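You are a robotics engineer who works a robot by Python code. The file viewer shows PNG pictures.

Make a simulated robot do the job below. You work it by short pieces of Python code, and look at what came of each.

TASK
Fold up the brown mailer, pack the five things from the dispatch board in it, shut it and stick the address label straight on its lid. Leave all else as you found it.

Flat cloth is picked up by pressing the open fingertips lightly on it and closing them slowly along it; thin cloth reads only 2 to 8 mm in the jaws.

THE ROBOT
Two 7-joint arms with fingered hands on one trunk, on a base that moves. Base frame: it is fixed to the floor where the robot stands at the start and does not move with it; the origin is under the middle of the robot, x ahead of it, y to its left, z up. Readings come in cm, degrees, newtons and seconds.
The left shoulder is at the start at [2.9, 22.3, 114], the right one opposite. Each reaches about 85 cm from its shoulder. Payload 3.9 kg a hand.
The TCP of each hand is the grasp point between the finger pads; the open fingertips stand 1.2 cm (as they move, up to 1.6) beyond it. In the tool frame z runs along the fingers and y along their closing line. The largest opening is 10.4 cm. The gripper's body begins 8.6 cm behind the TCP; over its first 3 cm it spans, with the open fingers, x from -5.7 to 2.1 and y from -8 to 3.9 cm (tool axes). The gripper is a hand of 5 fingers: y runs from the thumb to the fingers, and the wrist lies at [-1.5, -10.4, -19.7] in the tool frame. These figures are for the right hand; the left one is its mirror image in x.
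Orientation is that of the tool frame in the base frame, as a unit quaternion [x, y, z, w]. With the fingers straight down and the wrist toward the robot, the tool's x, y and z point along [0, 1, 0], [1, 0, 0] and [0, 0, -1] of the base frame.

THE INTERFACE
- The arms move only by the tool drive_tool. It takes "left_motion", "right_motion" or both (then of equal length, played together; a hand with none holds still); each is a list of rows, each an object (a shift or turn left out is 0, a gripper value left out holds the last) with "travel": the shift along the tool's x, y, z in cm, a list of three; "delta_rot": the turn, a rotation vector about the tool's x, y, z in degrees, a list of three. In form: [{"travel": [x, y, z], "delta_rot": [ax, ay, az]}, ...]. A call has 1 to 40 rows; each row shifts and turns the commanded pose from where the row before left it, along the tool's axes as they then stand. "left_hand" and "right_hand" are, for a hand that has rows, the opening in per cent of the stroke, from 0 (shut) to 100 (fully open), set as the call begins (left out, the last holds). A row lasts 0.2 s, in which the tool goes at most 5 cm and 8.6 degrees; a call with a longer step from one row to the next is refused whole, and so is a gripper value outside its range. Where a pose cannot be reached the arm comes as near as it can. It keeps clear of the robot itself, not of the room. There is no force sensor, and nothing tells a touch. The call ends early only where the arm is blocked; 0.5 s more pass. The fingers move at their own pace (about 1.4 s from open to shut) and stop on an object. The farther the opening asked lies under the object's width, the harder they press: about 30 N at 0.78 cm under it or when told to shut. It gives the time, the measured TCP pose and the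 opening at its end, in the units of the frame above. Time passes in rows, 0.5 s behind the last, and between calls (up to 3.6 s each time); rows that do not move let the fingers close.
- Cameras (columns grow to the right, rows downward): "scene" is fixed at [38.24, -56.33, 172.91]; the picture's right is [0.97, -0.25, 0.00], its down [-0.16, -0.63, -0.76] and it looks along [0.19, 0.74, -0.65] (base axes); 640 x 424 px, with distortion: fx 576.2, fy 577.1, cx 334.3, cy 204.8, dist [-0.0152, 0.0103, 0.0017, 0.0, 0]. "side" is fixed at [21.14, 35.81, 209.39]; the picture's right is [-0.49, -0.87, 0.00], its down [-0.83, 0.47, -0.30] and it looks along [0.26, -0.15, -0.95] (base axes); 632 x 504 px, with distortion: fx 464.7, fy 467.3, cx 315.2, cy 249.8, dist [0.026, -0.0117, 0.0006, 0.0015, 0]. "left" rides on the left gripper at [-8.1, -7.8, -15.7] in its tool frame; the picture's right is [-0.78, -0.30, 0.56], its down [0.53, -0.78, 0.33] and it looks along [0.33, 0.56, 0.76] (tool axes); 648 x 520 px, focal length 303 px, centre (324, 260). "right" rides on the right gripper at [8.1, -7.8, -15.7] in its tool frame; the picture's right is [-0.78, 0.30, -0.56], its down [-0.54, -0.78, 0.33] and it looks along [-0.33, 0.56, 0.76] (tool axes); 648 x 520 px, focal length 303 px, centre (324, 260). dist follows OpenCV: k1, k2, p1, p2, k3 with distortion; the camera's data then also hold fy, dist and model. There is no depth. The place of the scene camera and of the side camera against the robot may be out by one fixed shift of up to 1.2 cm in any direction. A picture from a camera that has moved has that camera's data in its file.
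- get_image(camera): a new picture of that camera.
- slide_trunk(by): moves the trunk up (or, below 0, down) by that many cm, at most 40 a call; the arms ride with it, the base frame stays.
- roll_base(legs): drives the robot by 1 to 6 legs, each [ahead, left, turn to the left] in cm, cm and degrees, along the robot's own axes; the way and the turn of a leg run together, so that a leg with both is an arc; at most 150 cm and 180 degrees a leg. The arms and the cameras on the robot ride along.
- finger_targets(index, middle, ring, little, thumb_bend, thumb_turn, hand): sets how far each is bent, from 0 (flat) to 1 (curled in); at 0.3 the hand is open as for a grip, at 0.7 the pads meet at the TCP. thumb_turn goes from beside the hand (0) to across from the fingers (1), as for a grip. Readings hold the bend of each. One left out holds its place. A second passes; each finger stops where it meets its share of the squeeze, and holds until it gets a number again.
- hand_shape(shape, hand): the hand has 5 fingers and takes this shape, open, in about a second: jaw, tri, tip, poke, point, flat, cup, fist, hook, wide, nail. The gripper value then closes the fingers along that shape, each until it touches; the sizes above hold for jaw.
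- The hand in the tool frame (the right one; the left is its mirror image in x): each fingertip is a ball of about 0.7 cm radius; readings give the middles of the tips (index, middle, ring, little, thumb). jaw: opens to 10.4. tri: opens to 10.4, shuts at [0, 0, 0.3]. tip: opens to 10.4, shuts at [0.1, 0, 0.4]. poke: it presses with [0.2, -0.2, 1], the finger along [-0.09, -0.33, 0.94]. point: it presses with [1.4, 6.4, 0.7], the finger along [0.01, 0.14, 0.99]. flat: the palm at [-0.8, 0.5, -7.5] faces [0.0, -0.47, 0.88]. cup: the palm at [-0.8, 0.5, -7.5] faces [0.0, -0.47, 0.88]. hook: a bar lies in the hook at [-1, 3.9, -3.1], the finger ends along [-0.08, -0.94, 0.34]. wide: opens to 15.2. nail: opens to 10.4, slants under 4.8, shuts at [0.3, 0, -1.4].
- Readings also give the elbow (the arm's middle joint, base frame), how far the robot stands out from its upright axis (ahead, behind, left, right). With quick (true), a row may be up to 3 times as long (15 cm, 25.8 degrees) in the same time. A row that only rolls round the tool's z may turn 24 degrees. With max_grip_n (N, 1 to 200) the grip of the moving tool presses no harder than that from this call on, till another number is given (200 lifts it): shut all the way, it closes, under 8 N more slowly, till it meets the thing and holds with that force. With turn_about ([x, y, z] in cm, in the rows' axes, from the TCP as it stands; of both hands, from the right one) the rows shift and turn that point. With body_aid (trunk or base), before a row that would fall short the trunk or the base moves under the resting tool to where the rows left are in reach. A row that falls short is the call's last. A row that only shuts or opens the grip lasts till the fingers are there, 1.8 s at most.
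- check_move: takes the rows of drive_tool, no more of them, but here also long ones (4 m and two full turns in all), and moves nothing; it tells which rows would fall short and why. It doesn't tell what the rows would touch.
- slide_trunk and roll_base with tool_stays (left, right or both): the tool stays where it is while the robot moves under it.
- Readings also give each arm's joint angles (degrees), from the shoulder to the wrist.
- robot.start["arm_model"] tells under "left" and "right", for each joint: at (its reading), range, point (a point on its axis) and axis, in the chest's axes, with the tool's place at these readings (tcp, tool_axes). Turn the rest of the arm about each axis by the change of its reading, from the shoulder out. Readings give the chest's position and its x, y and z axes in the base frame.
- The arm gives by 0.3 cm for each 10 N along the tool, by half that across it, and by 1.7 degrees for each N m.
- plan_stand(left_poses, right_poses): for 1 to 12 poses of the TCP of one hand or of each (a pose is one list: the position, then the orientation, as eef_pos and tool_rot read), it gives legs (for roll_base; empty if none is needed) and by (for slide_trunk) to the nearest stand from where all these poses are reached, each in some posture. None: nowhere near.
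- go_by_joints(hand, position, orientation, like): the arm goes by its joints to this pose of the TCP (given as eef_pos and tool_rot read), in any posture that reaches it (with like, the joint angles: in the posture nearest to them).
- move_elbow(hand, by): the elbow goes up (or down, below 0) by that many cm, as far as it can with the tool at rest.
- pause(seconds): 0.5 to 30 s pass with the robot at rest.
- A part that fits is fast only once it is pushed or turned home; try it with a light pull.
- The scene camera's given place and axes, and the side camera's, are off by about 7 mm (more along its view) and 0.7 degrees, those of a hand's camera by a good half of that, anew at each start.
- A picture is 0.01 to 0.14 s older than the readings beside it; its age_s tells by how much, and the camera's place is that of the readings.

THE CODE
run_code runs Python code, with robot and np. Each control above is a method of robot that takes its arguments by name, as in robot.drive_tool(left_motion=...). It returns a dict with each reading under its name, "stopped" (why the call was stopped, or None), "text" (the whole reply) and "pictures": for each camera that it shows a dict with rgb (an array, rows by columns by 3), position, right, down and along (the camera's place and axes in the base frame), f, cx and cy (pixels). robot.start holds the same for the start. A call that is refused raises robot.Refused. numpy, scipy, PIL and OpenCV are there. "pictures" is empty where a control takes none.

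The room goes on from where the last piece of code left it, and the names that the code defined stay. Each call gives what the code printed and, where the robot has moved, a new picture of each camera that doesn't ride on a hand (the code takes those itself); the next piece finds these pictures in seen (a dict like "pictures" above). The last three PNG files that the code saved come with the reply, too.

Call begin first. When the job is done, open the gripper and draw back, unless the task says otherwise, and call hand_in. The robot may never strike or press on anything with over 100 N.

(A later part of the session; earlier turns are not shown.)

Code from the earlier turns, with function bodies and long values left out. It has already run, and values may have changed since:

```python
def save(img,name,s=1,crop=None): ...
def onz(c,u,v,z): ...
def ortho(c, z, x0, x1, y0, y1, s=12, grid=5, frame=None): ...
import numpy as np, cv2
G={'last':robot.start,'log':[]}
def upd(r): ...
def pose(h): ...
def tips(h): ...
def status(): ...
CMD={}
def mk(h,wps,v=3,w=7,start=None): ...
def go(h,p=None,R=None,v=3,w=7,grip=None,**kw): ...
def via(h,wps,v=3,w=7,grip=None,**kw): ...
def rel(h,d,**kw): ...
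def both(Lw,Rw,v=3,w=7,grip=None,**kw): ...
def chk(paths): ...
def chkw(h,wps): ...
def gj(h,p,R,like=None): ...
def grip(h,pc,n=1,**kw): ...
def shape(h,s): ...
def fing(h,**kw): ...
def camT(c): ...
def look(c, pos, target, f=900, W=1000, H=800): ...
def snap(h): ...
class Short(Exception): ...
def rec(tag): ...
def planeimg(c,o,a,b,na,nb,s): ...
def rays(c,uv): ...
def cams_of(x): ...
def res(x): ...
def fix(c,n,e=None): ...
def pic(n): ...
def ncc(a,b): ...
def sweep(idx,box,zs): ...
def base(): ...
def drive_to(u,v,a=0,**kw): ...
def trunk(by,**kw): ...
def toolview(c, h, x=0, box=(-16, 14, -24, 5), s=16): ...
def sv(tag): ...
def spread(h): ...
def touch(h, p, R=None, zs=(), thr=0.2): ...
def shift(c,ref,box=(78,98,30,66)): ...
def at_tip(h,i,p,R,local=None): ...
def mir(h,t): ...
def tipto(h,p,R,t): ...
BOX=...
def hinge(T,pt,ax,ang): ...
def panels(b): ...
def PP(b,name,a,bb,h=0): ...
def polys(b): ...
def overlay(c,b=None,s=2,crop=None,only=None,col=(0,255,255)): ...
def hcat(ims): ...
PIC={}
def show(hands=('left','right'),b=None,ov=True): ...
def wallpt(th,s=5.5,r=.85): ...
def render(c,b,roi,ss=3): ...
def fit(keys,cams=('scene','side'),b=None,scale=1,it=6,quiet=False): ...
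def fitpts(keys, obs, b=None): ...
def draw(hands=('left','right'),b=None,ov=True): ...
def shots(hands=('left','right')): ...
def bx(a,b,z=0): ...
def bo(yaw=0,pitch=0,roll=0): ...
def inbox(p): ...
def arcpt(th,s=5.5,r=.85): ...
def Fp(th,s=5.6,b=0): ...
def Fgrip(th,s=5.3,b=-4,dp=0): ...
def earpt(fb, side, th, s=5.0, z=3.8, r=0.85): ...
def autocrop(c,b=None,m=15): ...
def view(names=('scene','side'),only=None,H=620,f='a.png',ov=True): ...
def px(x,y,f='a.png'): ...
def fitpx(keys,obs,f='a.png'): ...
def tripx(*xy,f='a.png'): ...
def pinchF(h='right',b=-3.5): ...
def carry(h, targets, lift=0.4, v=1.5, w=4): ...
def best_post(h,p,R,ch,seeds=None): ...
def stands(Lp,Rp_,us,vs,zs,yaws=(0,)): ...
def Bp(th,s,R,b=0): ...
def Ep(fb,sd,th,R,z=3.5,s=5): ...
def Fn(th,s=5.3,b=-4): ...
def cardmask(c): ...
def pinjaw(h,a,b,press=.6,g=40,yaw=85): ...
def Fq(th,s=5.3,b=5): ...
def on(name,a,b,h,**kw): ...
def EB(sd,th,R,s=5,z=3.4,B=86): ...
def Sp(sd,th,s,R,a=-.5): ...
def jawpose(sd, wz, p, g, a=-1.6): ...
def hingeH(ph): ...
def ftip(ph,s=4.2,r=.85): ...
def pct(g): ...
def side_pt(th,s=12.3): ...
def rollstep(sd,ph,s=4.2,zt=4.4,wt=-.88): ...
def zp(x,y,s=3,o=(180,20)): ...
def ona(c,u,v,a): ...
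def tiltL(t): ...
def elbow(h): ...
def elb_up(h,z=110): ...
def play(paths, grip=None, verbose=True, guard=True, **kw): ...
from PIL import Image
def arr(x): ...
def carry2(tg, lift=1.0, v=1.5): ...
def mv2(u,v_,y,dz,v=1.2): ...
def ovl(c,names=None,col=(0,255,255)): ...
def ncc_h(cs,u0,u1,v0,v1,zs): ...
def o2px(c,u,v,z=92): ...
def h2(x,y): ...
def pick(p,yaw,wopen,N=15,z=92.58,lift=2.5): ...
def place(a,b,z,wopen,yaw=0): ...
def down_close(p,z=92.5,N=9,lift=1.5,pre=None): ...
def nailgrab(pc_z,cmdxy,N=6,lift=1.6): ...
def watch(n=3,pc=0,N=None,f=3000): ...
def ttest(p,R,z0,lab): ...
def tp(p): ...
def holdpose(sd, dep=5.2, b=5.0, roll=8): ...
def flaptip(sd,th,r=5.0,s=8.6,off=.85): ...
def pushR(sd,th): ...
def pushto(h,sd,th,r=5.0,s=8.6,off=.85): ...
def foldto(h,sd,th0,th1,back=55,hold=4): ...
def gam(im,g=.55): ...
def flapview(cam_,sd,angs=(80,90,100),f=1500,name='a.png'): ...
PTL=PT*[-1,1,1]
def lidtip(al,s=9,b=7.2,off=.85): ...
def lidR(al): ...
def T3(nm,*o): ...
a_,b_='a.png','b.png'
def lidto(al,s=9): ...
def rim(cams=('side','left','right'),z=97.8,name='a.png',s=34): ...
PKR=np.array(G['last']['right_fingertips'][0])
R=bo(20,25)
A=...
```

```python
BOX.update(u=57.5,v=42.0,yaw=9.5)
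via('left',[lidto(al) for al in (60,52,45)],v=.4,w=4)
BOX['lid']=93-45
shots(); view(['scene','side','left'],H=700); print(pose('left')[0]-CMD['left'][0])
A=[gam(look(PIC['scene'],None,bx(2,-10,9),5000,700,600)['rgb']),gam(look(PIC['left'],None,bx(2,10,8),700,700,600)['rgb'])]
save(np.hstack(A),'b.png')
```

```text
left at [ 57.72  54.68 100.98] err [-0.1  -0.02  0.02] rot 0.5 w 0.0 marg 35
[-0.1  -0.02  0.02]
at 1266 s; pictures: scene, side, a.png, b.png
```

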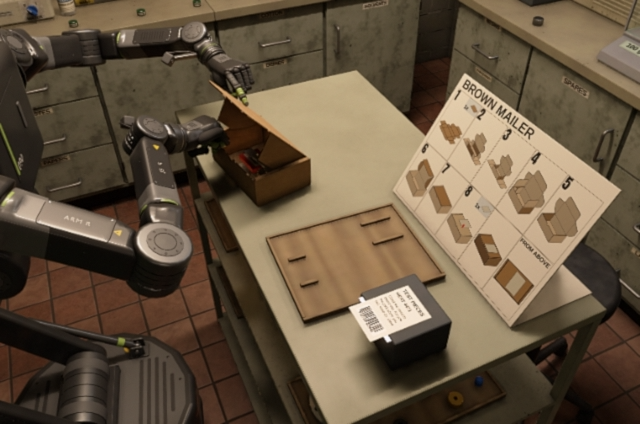

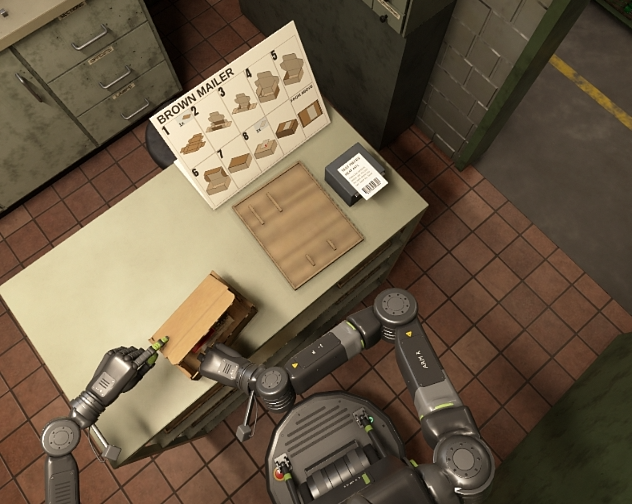

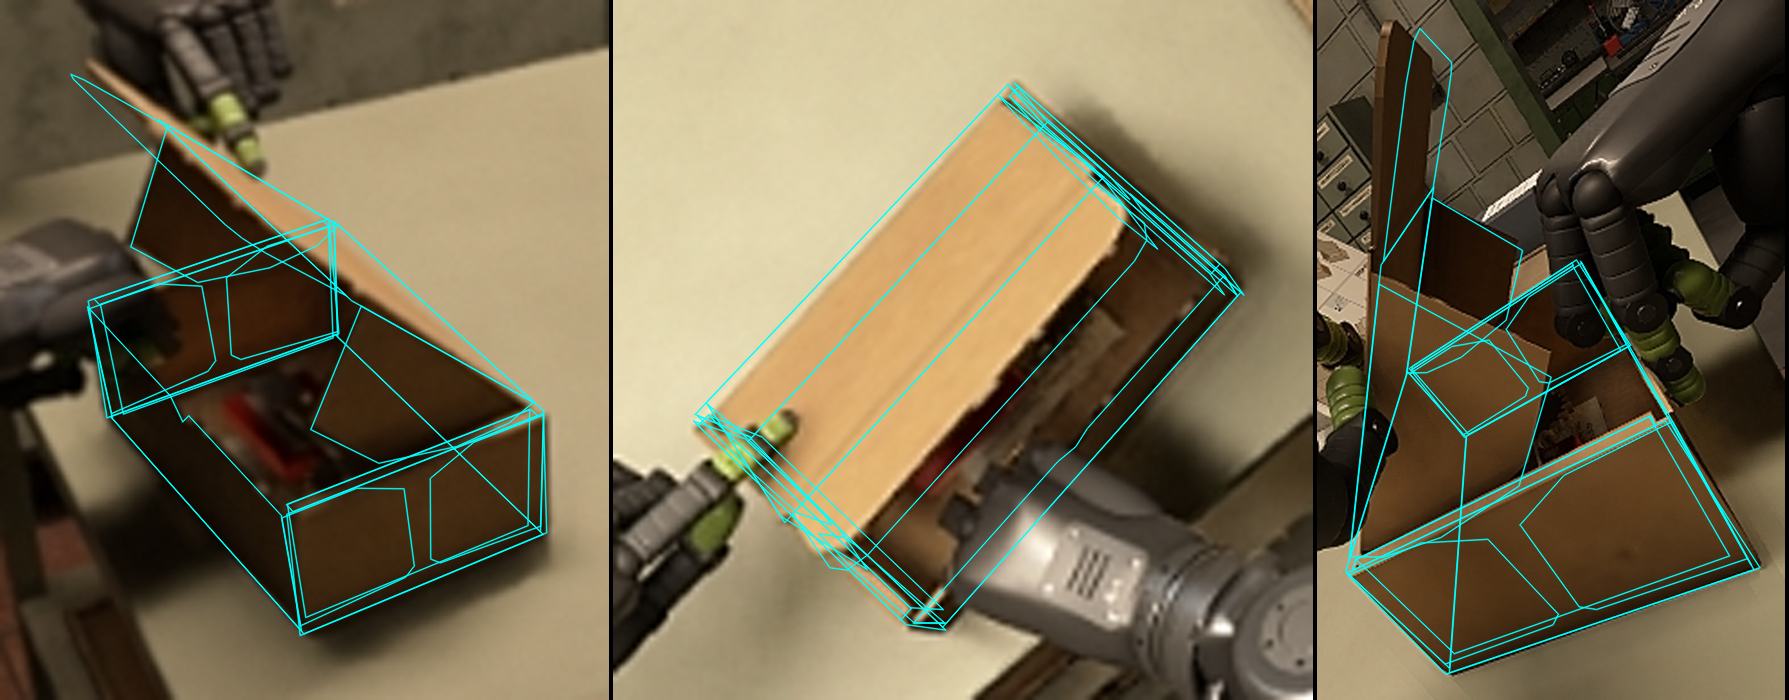

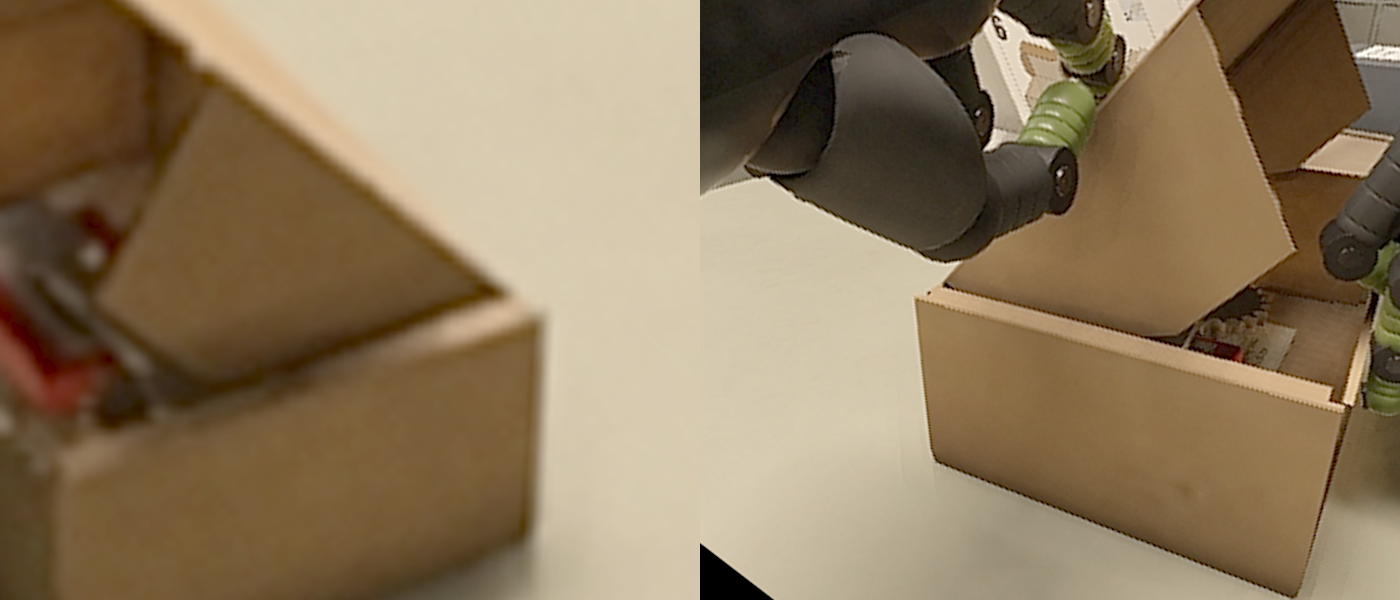

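```python
BOX.update(B=90,u=57.6)
via('left',[lidto(al) for al in (42,36,31)],v=.3,w=4)
BOX['lid']=90-31
shots(); view(['scene','side','left'],H=700); print(pose('left')[0]-CMD['left'][0],G['last']['left_fingertips'][0])
A=[gam(look(PIC['scene'],None,bx(1,-10,9),5000,700,600)['rgb']),gam(look(PIC['left'],None,bx(1,10,8),700,700,600)['rgb'])]
save(np.hstack(A),'b.png')
```

```text
left at [55.62 54.51 99.68] err [-0.1  -0.05  0.07] rot 0.4 w 9.62 marg 38
[-0.1  -0.05  0.07] [-1.32, 6.31, -0.06]
at 1268 s; pictures: scene, side, a.png, b.png
```

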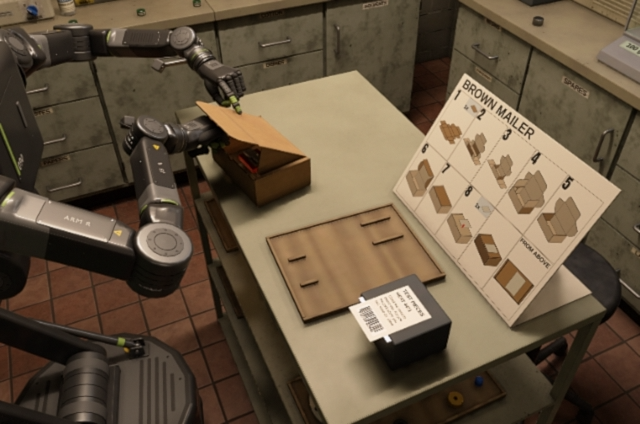

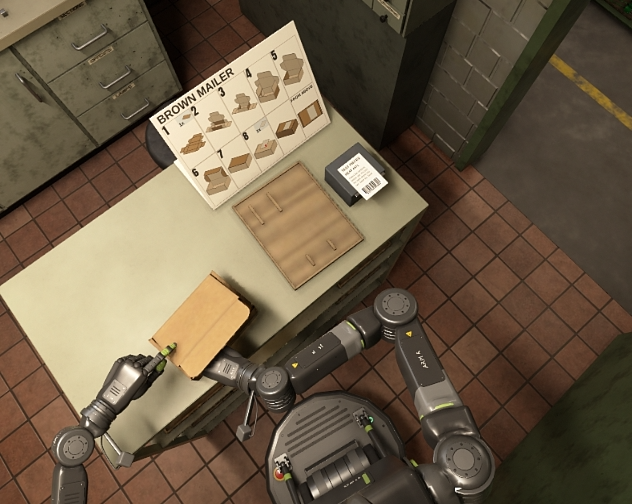

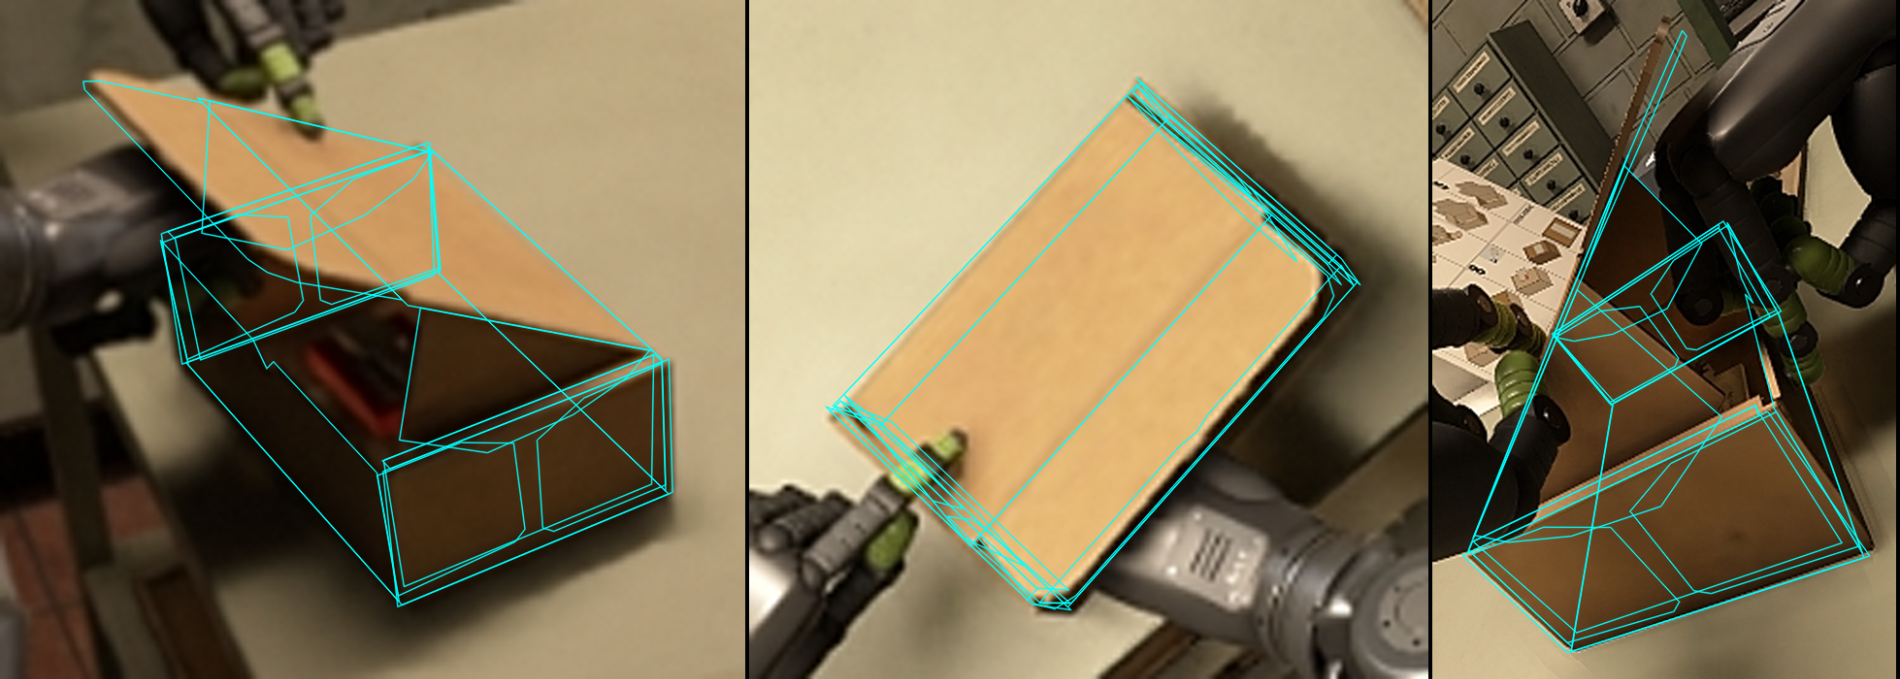

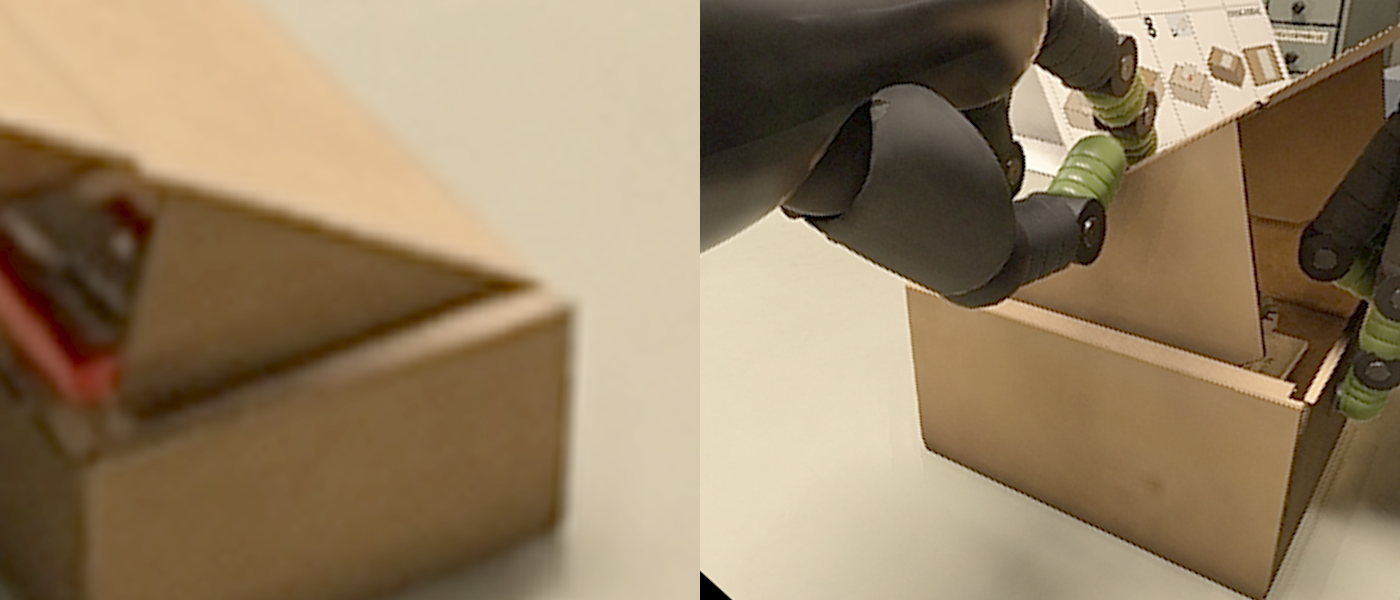

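```python
R=CMD['right'][1]
via('right',[(bx(-11,6,5)-R@PKR,R),(bx(-18,3,5)-R@PKR,bo(20,25))],v=1.2)
shots(); view(['scene','side'],f='b.png')
via('left',[lidto(al) for al in (24,17,10,4)],v=.35,w=4)
BOX['lid']=90-5
shots(); view(['scene','side','left','right']); print(pose('left')[0]-CMD['left'][0],G['last']['left_fingertips'][0],elbow('left'))
```

```text
right at [38.81 41.46 95.81] err [-0.05 -0.14  0.04] rot 0.1 w 0.0 marg 7
left at [53.24 54.5  96.33] err [-0.18 -0.01  0.12] rot 0.3 w 0.0 marg 33
[-0.18 -0.01  0.12] [-1.39, 6.33, 0.04] [ 24.46  91.8  110.53]
at 1276 s; pictures: scene, side, b.png, a.png
```

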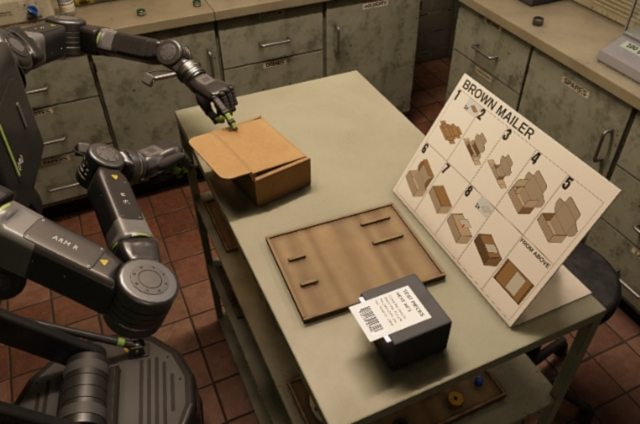

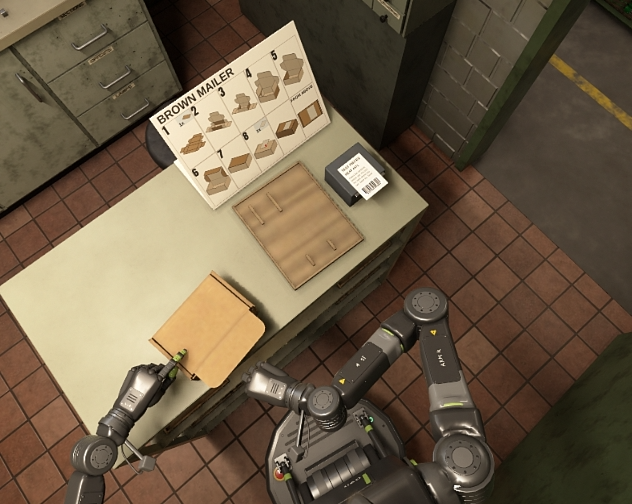

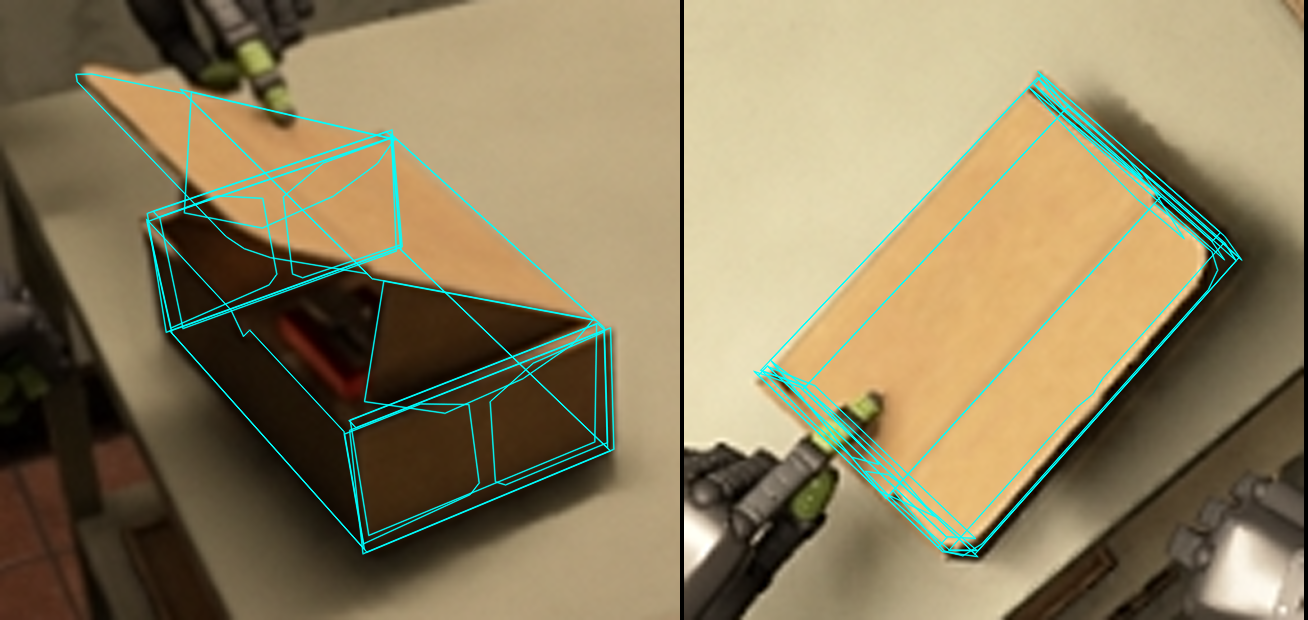

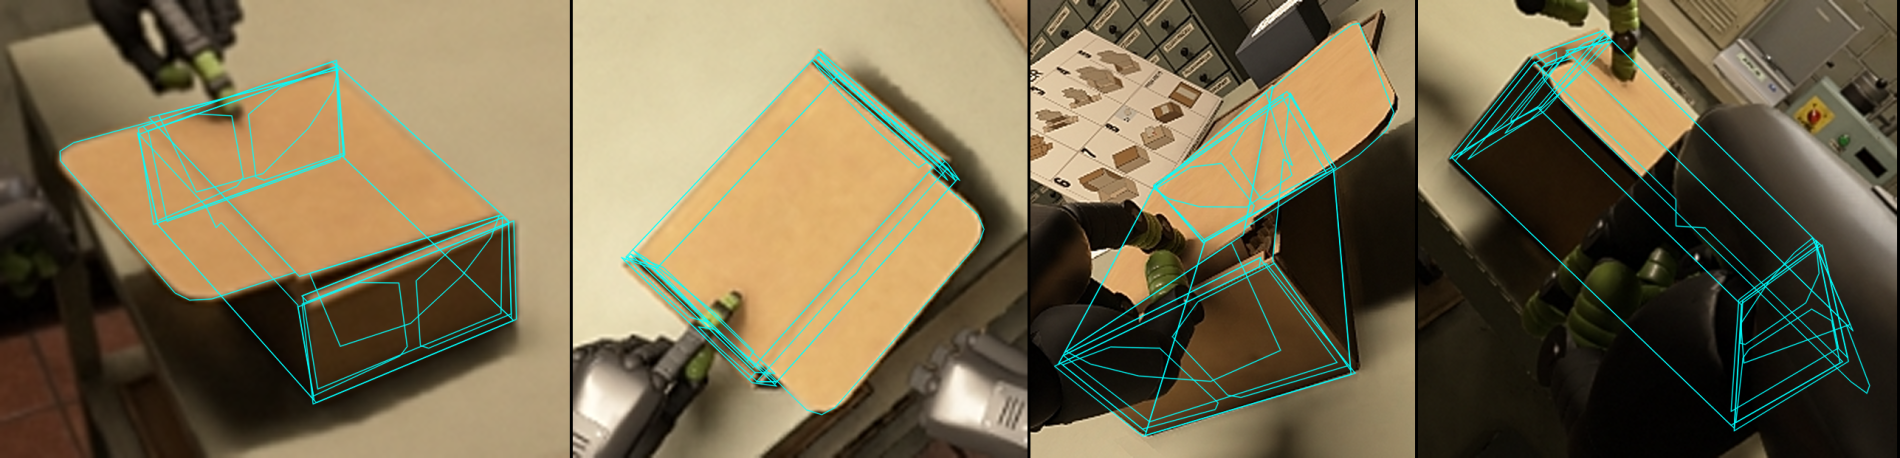

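```python
via('left',[lidto(al) for al in (1,)],v=.3,w=4)
upd(robot.pause(seconds=2))
via('left',[lidto(al) for al in (12,24,36,48,58)],v=.6,w=4)
rel('left',(1,6,2),v=1.5)
R=bo(25,20)
via('right',[(CMD['right'][0]+[2,-8,4],R),((46,26,108),bo(30,20))],v=2)
shape('right','jaw'); grip('right',100,4,verbose=False)
shape('left','poke')
shots(); BOX['lid']=55; fit(['lid'],cams=('scene','side','right')); view(['scene','side','left','right']); status(); print(G['last']['right_fingertips'],G['last']['left_fingertips'])
```

```text
left at [53.22 54.45 95.99] err [-0.06 -0.07  0.19] rot 0.4 w 9.59 marg 32
left at [ 59.35  54.69 101.78] err [-0.18 -0.07 -0.1 ] rot 0.1 w 9.59 marg 33
left at [ 60.29  60.79 103.92] err [-0.24  0.04  0.04] rot 0.1 w 9.59 marg 29
right at [ 45.87  25.79 108.27] err [-0.13 -0.21  0.27] rot 0.3 w 0.0 marg 19
fit {'lid': 122.25} 16667
left p [ 60.38  60.61 103.86] z [ 0.13 -0.61 -0.78] y [ 0.17 -0.76  0.63] w 0.02 q [ 42.9  61.2 -30.7  81.1 135.1 -64.3 -71.2] elb [ 28.13  88.11 108.29]
right p [ 45.86  25.84 108.25] z [ 0.26  0.22 -0.94] y [0.72 0.6  0.34] w 9.72 q [ 87.8  56.1 -78.5 124.8  72.  -44.1  25.4] elb [ 16.06 -10.22 118.96]
chest [  2.31  42.19 119.72] robot [ 4.52 41.57] -1.0 trunk [-31.1, 8.0] t 1292.4
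[[0.61, 5.48, 0.5], [-1.17, 5.91, 0.35], [-2.78, 5.87, 0.1], [-4.34, 5.66, -1.91], [0.01, -6.02, 0.12]] [[-0.03, 0.83, 0.51], [0.84, -0.33, -4.49], [2.49, -0.72, -5.21], [3.77, -0.94, -5.66], [-1.09, 0.09, -3.88]]
at 1293 s; pictures: scene, side, a.png
```

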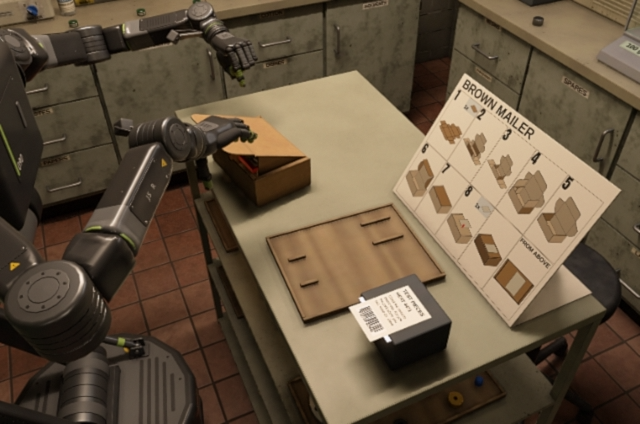

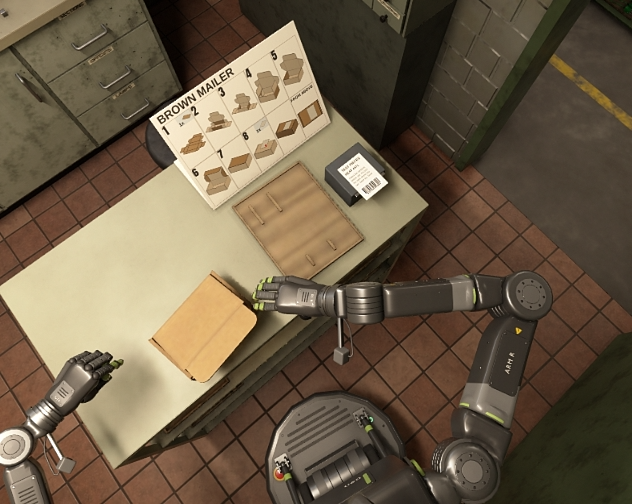

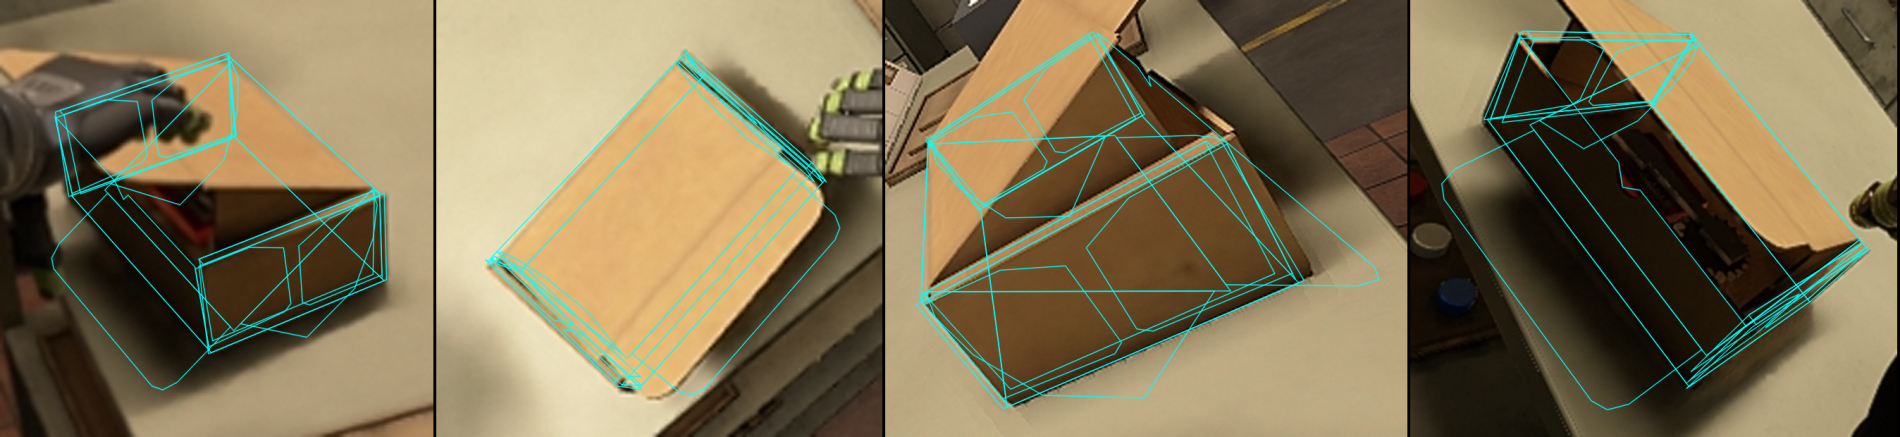

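```python
BOX['lid']=66
view(['left','right'],H=900,ov=False); save(gam(np.array(Image.open('a.png')),.7),'a.png')
view(['side','scene'],H=900,ov=True,f='b.png',only=('lid','tuck','F'))
```

```text
at 1293 s; pictures: a.png, b.png
```

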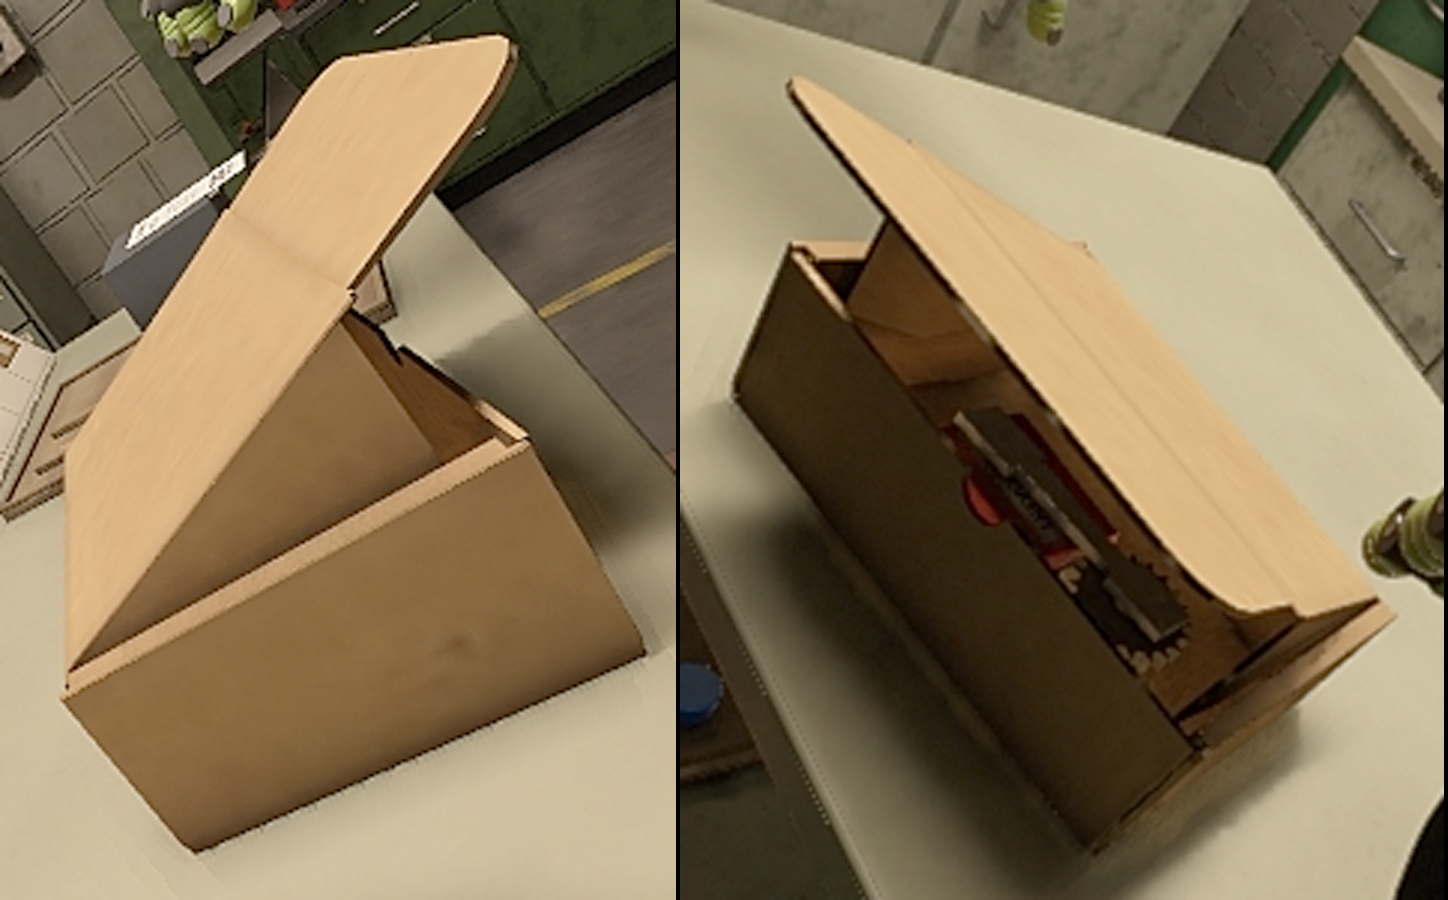

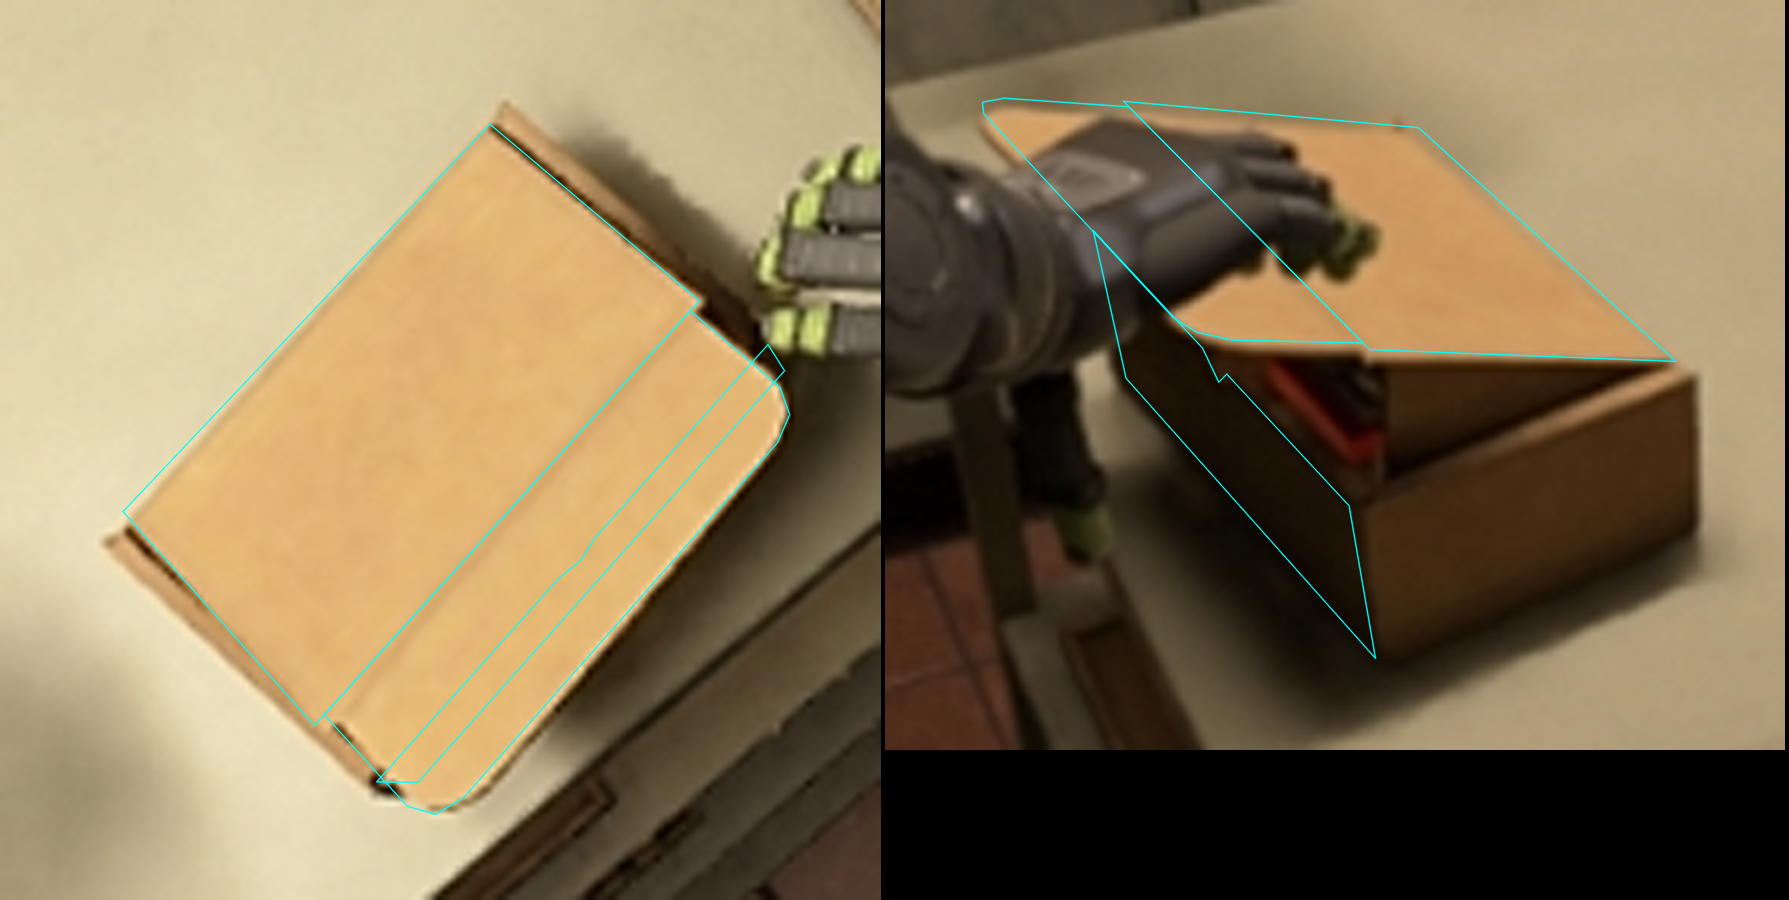

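```python
T3('FTL',(527,437,a_),(793,247,a_))
T3('FTR',(1190,748,a_),(1362,507,b_))
T3('notchL',(402,348,a_),(968,470,a_))
T3('HL',(70,668,a_),(126,525,b_))
T3('HR',(1378,598,a_),(492,125,b_),(1677,361,b_))
T3('CR',(227,211,a_),(1305,620,a_),(703,303,b_))
T3('CL',(351,292,a_),(910,140,a_),(330,730,b_))
for nm,(x,y) in dict(BFL=(645,654),BBL=(197,852),BFL2=(735,397),BFR=(1095,853)).items():
    n,u,v=px(x,y); p=onz(PIC[n],u,v,90.45); print(nm,p.round(2),inbox(p).round(2))
```

```text
FTL [48.38 50.95 98.  ] [-7.61 10.34  7.45] [0.08, 0.08]
FTR [52.62 30.39 97.6 ] [ -6.82 -10.63   7.05] [0.04, 0.04]
notchL [50.15 41.51 97.88] [-7.43  0.74  7.33] [0.07, 0.07]
HL [62.07 52.87 98.2 ] [6.21 9.99 7.65] [0.1, 0.1]
HR [65.96 33.46 97.9 ] [ 6.84 -9.8   7.35] [0.04, 0.07, 0.09]
CR [ 53.64  31.26 103.36] [-5.68 -9.94 12.81] [0.04, 0.12, 0.13]
CL [ 50.05  50.33 103.42] [-6.07  9.47 12.87] [0.06, 0.08, 0.07]
BFL [48.5  51.12 90.45] [-7.47 10.5  -0.1 ]
BBL [62.18 53.68 90.45] [ 6.44 10.77 -0.1 ]
BFL2 [48.84 51.21 90.45] [-7.12 10.53 -0.1 ]
BFR [52.92 30.04 90.45] [ -6.59 -11.03  -0.1 ]
at 1293 s; pictures: none, as the robot has not moved
```

```python
BOX.update(u=57.55,v=41.86,yaw=11.1,B=92,F=87.5,lid=180-92-23.5,tuck=0)
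PKL=np.array(G['last']['left_fingertips'][0])
Rb=bo(-92,18)
via('left',[(bx(11,10,13)-Rb@PKL,Rb),(bx(9.2,3.8,9)-Rb@PKL,Rb),(bx(9,3.8,6.0)-Rb@PKL,Rb)],v=1.5,w=5)
go('left',bx(7.75,3.8,6.0)-Rb@PKL,Rb,v=.3); print(inbox(tips('left')[0]),inbox(tips('left')[4]),elbow('left'))
grip('right',100,1,max_grip_n=30)
upd(robot.finger_targets(hand='right',index=.9,middle=.9,ring=.9,little=.9,thumb_bend=.3,thumb_turn=1)); upd(robot.pause(seconds=1))
print(G['last']['right_fingertips']); TH=np.array(G['last']['right_fingertips'][4])
def thumbpt(al,be,ha=6.7,r=4.2,off=.85,b=3.5):
    al,be=np.radians([al,be]); c=np.array([ha-13.55*np.cos(al),7.45+13.55*np.sin(al)])
    p=c+r*np.array([-np.cos(be),-np.sin(be)])+off*np.array([-np.sin(be),np.cos(be)]); return bx(p[0],b,p[1])
RT_=bo(18,22)
def thumbto(al,be,**k): return thumbpt(al,be,**k)-RT_@TH,RT_
pth=[thumbto(32,-32),thumbto(0,0),thumbto(2,30),thumbto(3,62),thumbto(30,64),thumbto(30,76),thumbto(23,79)]
print(chkw('right',[(CMD['right'][0]+[0,3,3],None)]+pth)['text'][:300])
via('right',[(CMD['right'][0]+[0,3,3],None),thumbto(32,-32)],v=2,w=5)
shots(); view(['scene','side','left','right']); print(inbox(tips('right')[4]),G['last']['right_fingertips'])
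```

```text
left at [65.34 48.3  96.63] err [-0.19  0.04 -0.15] rot 0.2 w 0.02 marg 50
left at [64.17 48.03 96.82] err [-0.13  0.    0.04] rot 0.0 w 0.02 marg 52
[7.48 4.39 5.93] [ 7.17  6.28 10.11] [ 36.87  78.99 108.51]
right at [ 45.86  25.74 108.24] err [-0.14 -0.26  0.24] rot 0.3 w 9.72 marg 19
[[0.48, -0.72, -0.45], [-0.89, -1.54, -3.62], [-2.39, -1.87, -3.14], [-3.45, -1.14, -2.64], [0.01, -6.02, 0.12]]
every row is in reach
right fingertips at the last pose, as now bent (base frame): [[43.9, 55.4, 102.1], [43.3, 53.1, 104.7], [44.1, 51.9, 104.1], [45.4, 51.5, 104.0], [40.6, 52.1, 99.6]]
every row is in reach
right fingertips at the last pose, as now bent (base frame): [[43.9, 55.4, 102.1], [43.3, 53.1, 104.7], [44.1, 51.9, 104.1], [45.4, 51.5, 104.0], [40.6, 52.1, 99.6]]
right at [ 53.74  46.32 110.94] err [-0.23 -0.14  0.45] rot 0.2 w 4.44 marg 36
[-8.15  3.42 18.01] [[0.39, -1.54, -3.83], [-0.92, -1.44, -3.84], [-2.32, -1.76, -4.39], [-3.46, -1.48, -4.97], [0.01, -6.02, 0.12]]
at 1308 s; pictures: scene, side, a.png
```

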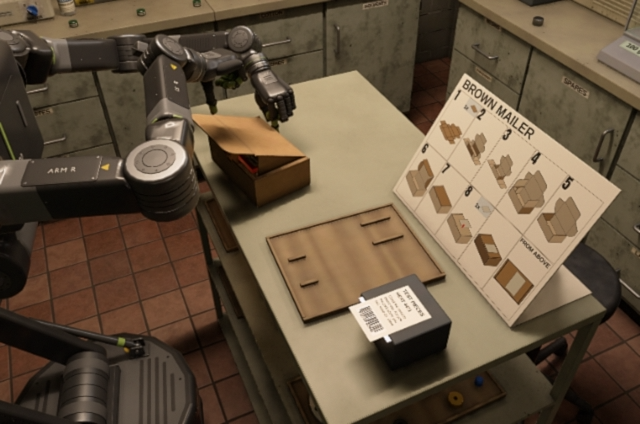

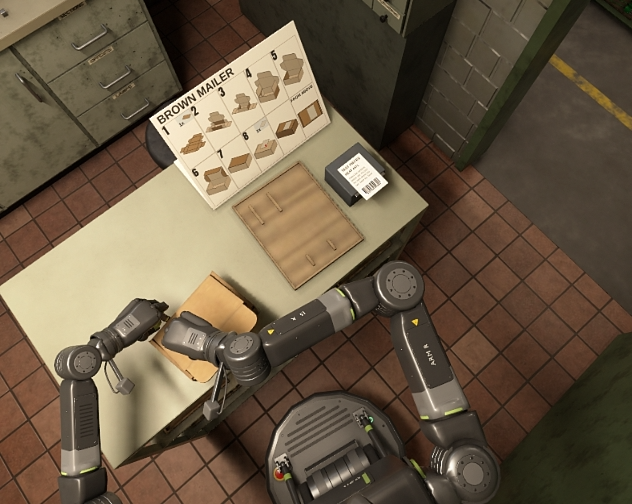

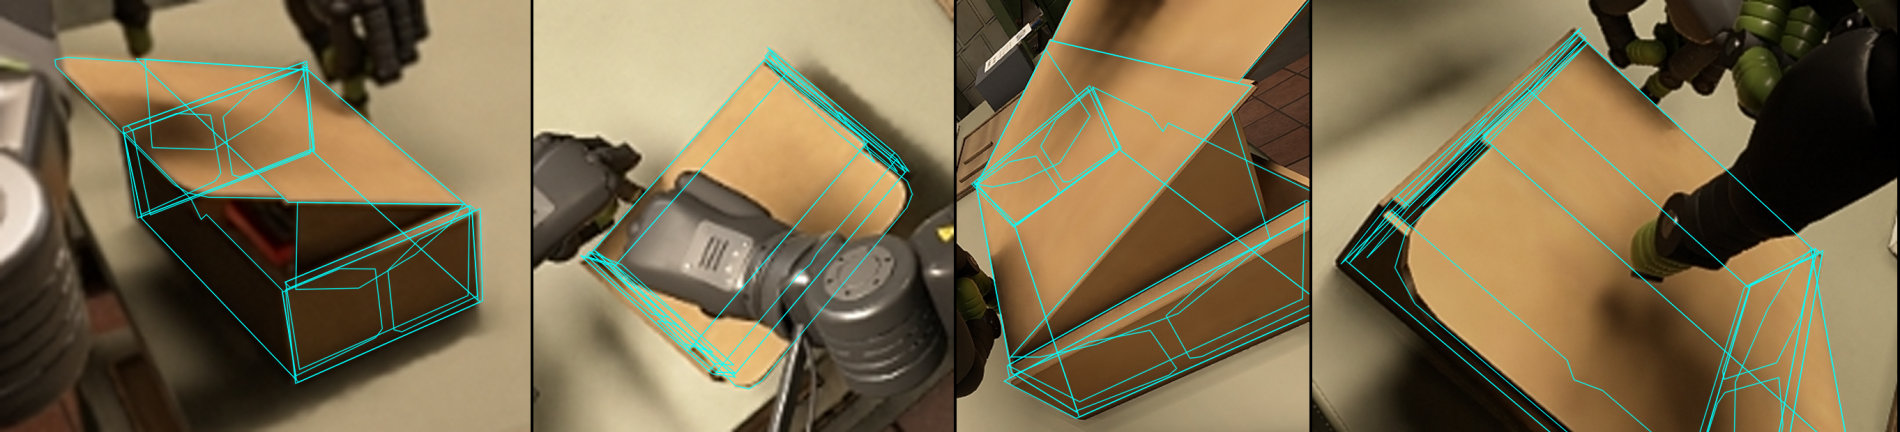

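```python
via('right',[thumbto(al,-al) for al in (24,16,8,1)],v=.6,w=4); print(inbox(tips('right')[4]))
via('right',[thumbto(al,be) for al,be in ((1,10),(1.5,22),(2,34),(2.5,45))],v=.35,w=4); print(inbox(tips('right')[4]),inbox(thumbpt(2.5,45)))
BOX.update(lid=88-2.5,tuck=47)
shots(); view(['scene','side','left','right'])
```

```text
right at [ 50.77  45.63 101.83] err [-0.12 -0.23  0.3 ] rot 0.1 w 3.59 marg 32
[-9.51  3.9   9.24]
right at [51.29 45.87 99.58] err [-0.21 -0.11  0.99] rot 0.6 w 3.58 marg 34
[-8.99  5.    7.  ] [-10.41   3.5    5.67]
at 1317 s; pictures: scene, side, a.png
```

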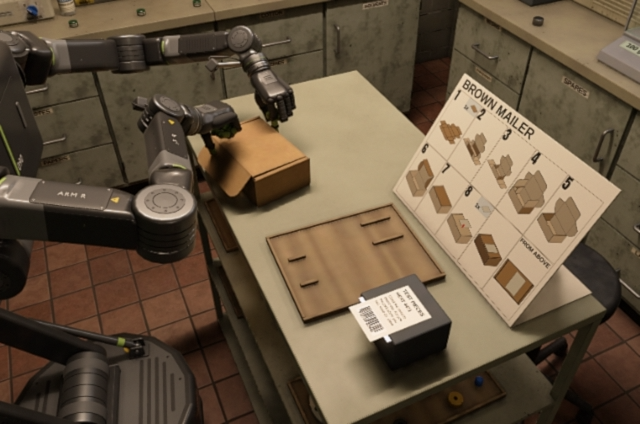

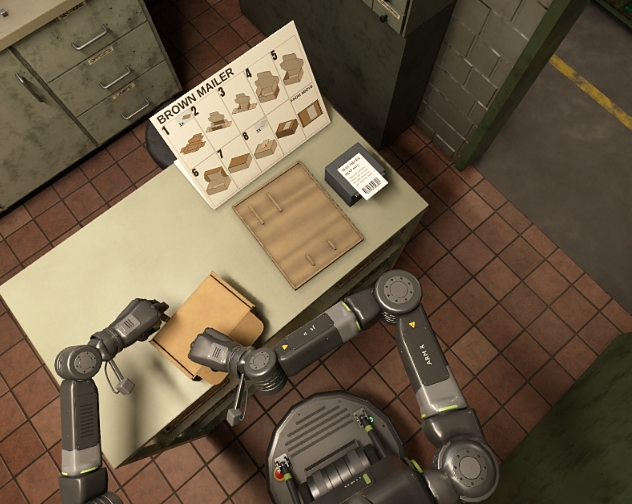

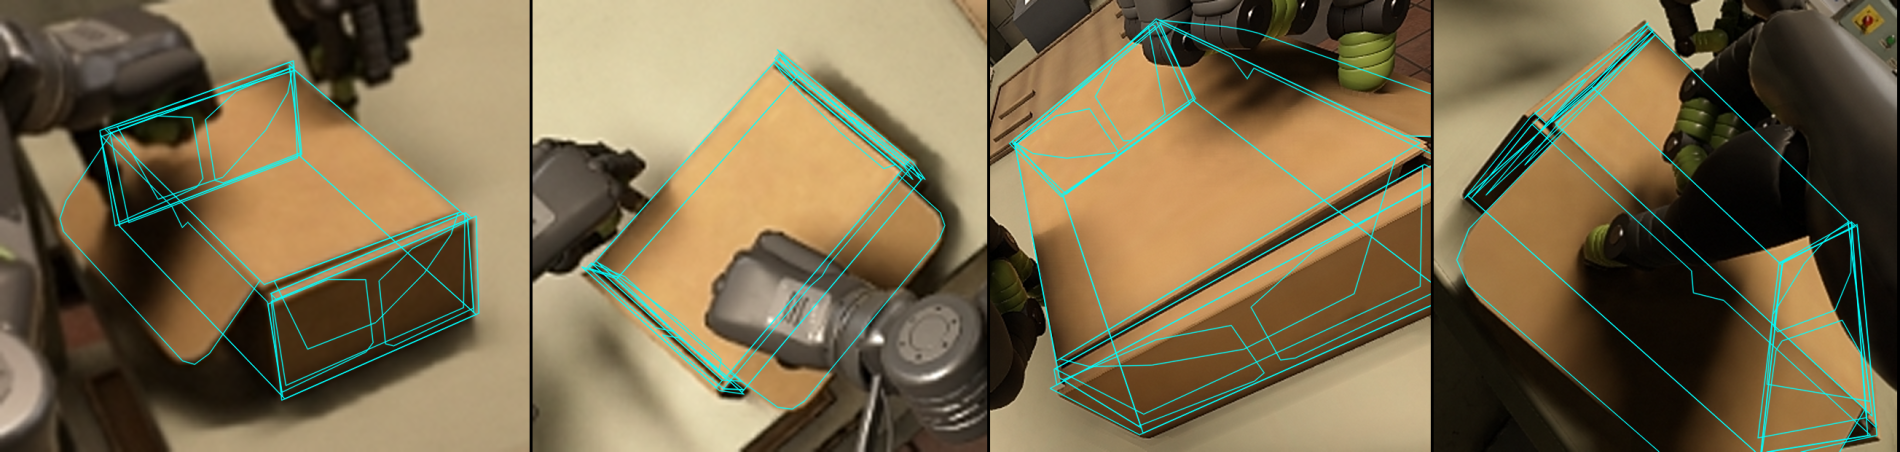

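```python
print(G['last']['right_fingertips'],G['last']['right_bend'],pose('right')[0]-CMD['right'][0])
print([inbox(t).round(1).tolist() for t in tips('right')])
save(np.hstack([gam(look(PIC['right'],None,bx(-8,4,7),700,900,750)['rgb']),gam(look(PIC['left'],None,bx(-6,4,8),800,900,750)['rgb'])]),'a.png')
```

```text
[[0.39, -1.54, -3.83], [-0.92, -1.44, -3.84], [-2.32, -1.76, -4.39], [-3.46, -1.48, -4.97], [0.97, -3.99, 0.61]] [0.9, 0.9, 0.9, 0.9, 0.34, 0.96] [-0.21 -0.11  0.99]
[[-8.2, 4.6, 12.0], [-7.7, 3.4, 12.1], [-7.7, 1.9, 12.4], [-7.3, 0.8, 13.1], [-9.0, 5.0, 7.0]]
at 1317 s; pictures: a.png
```

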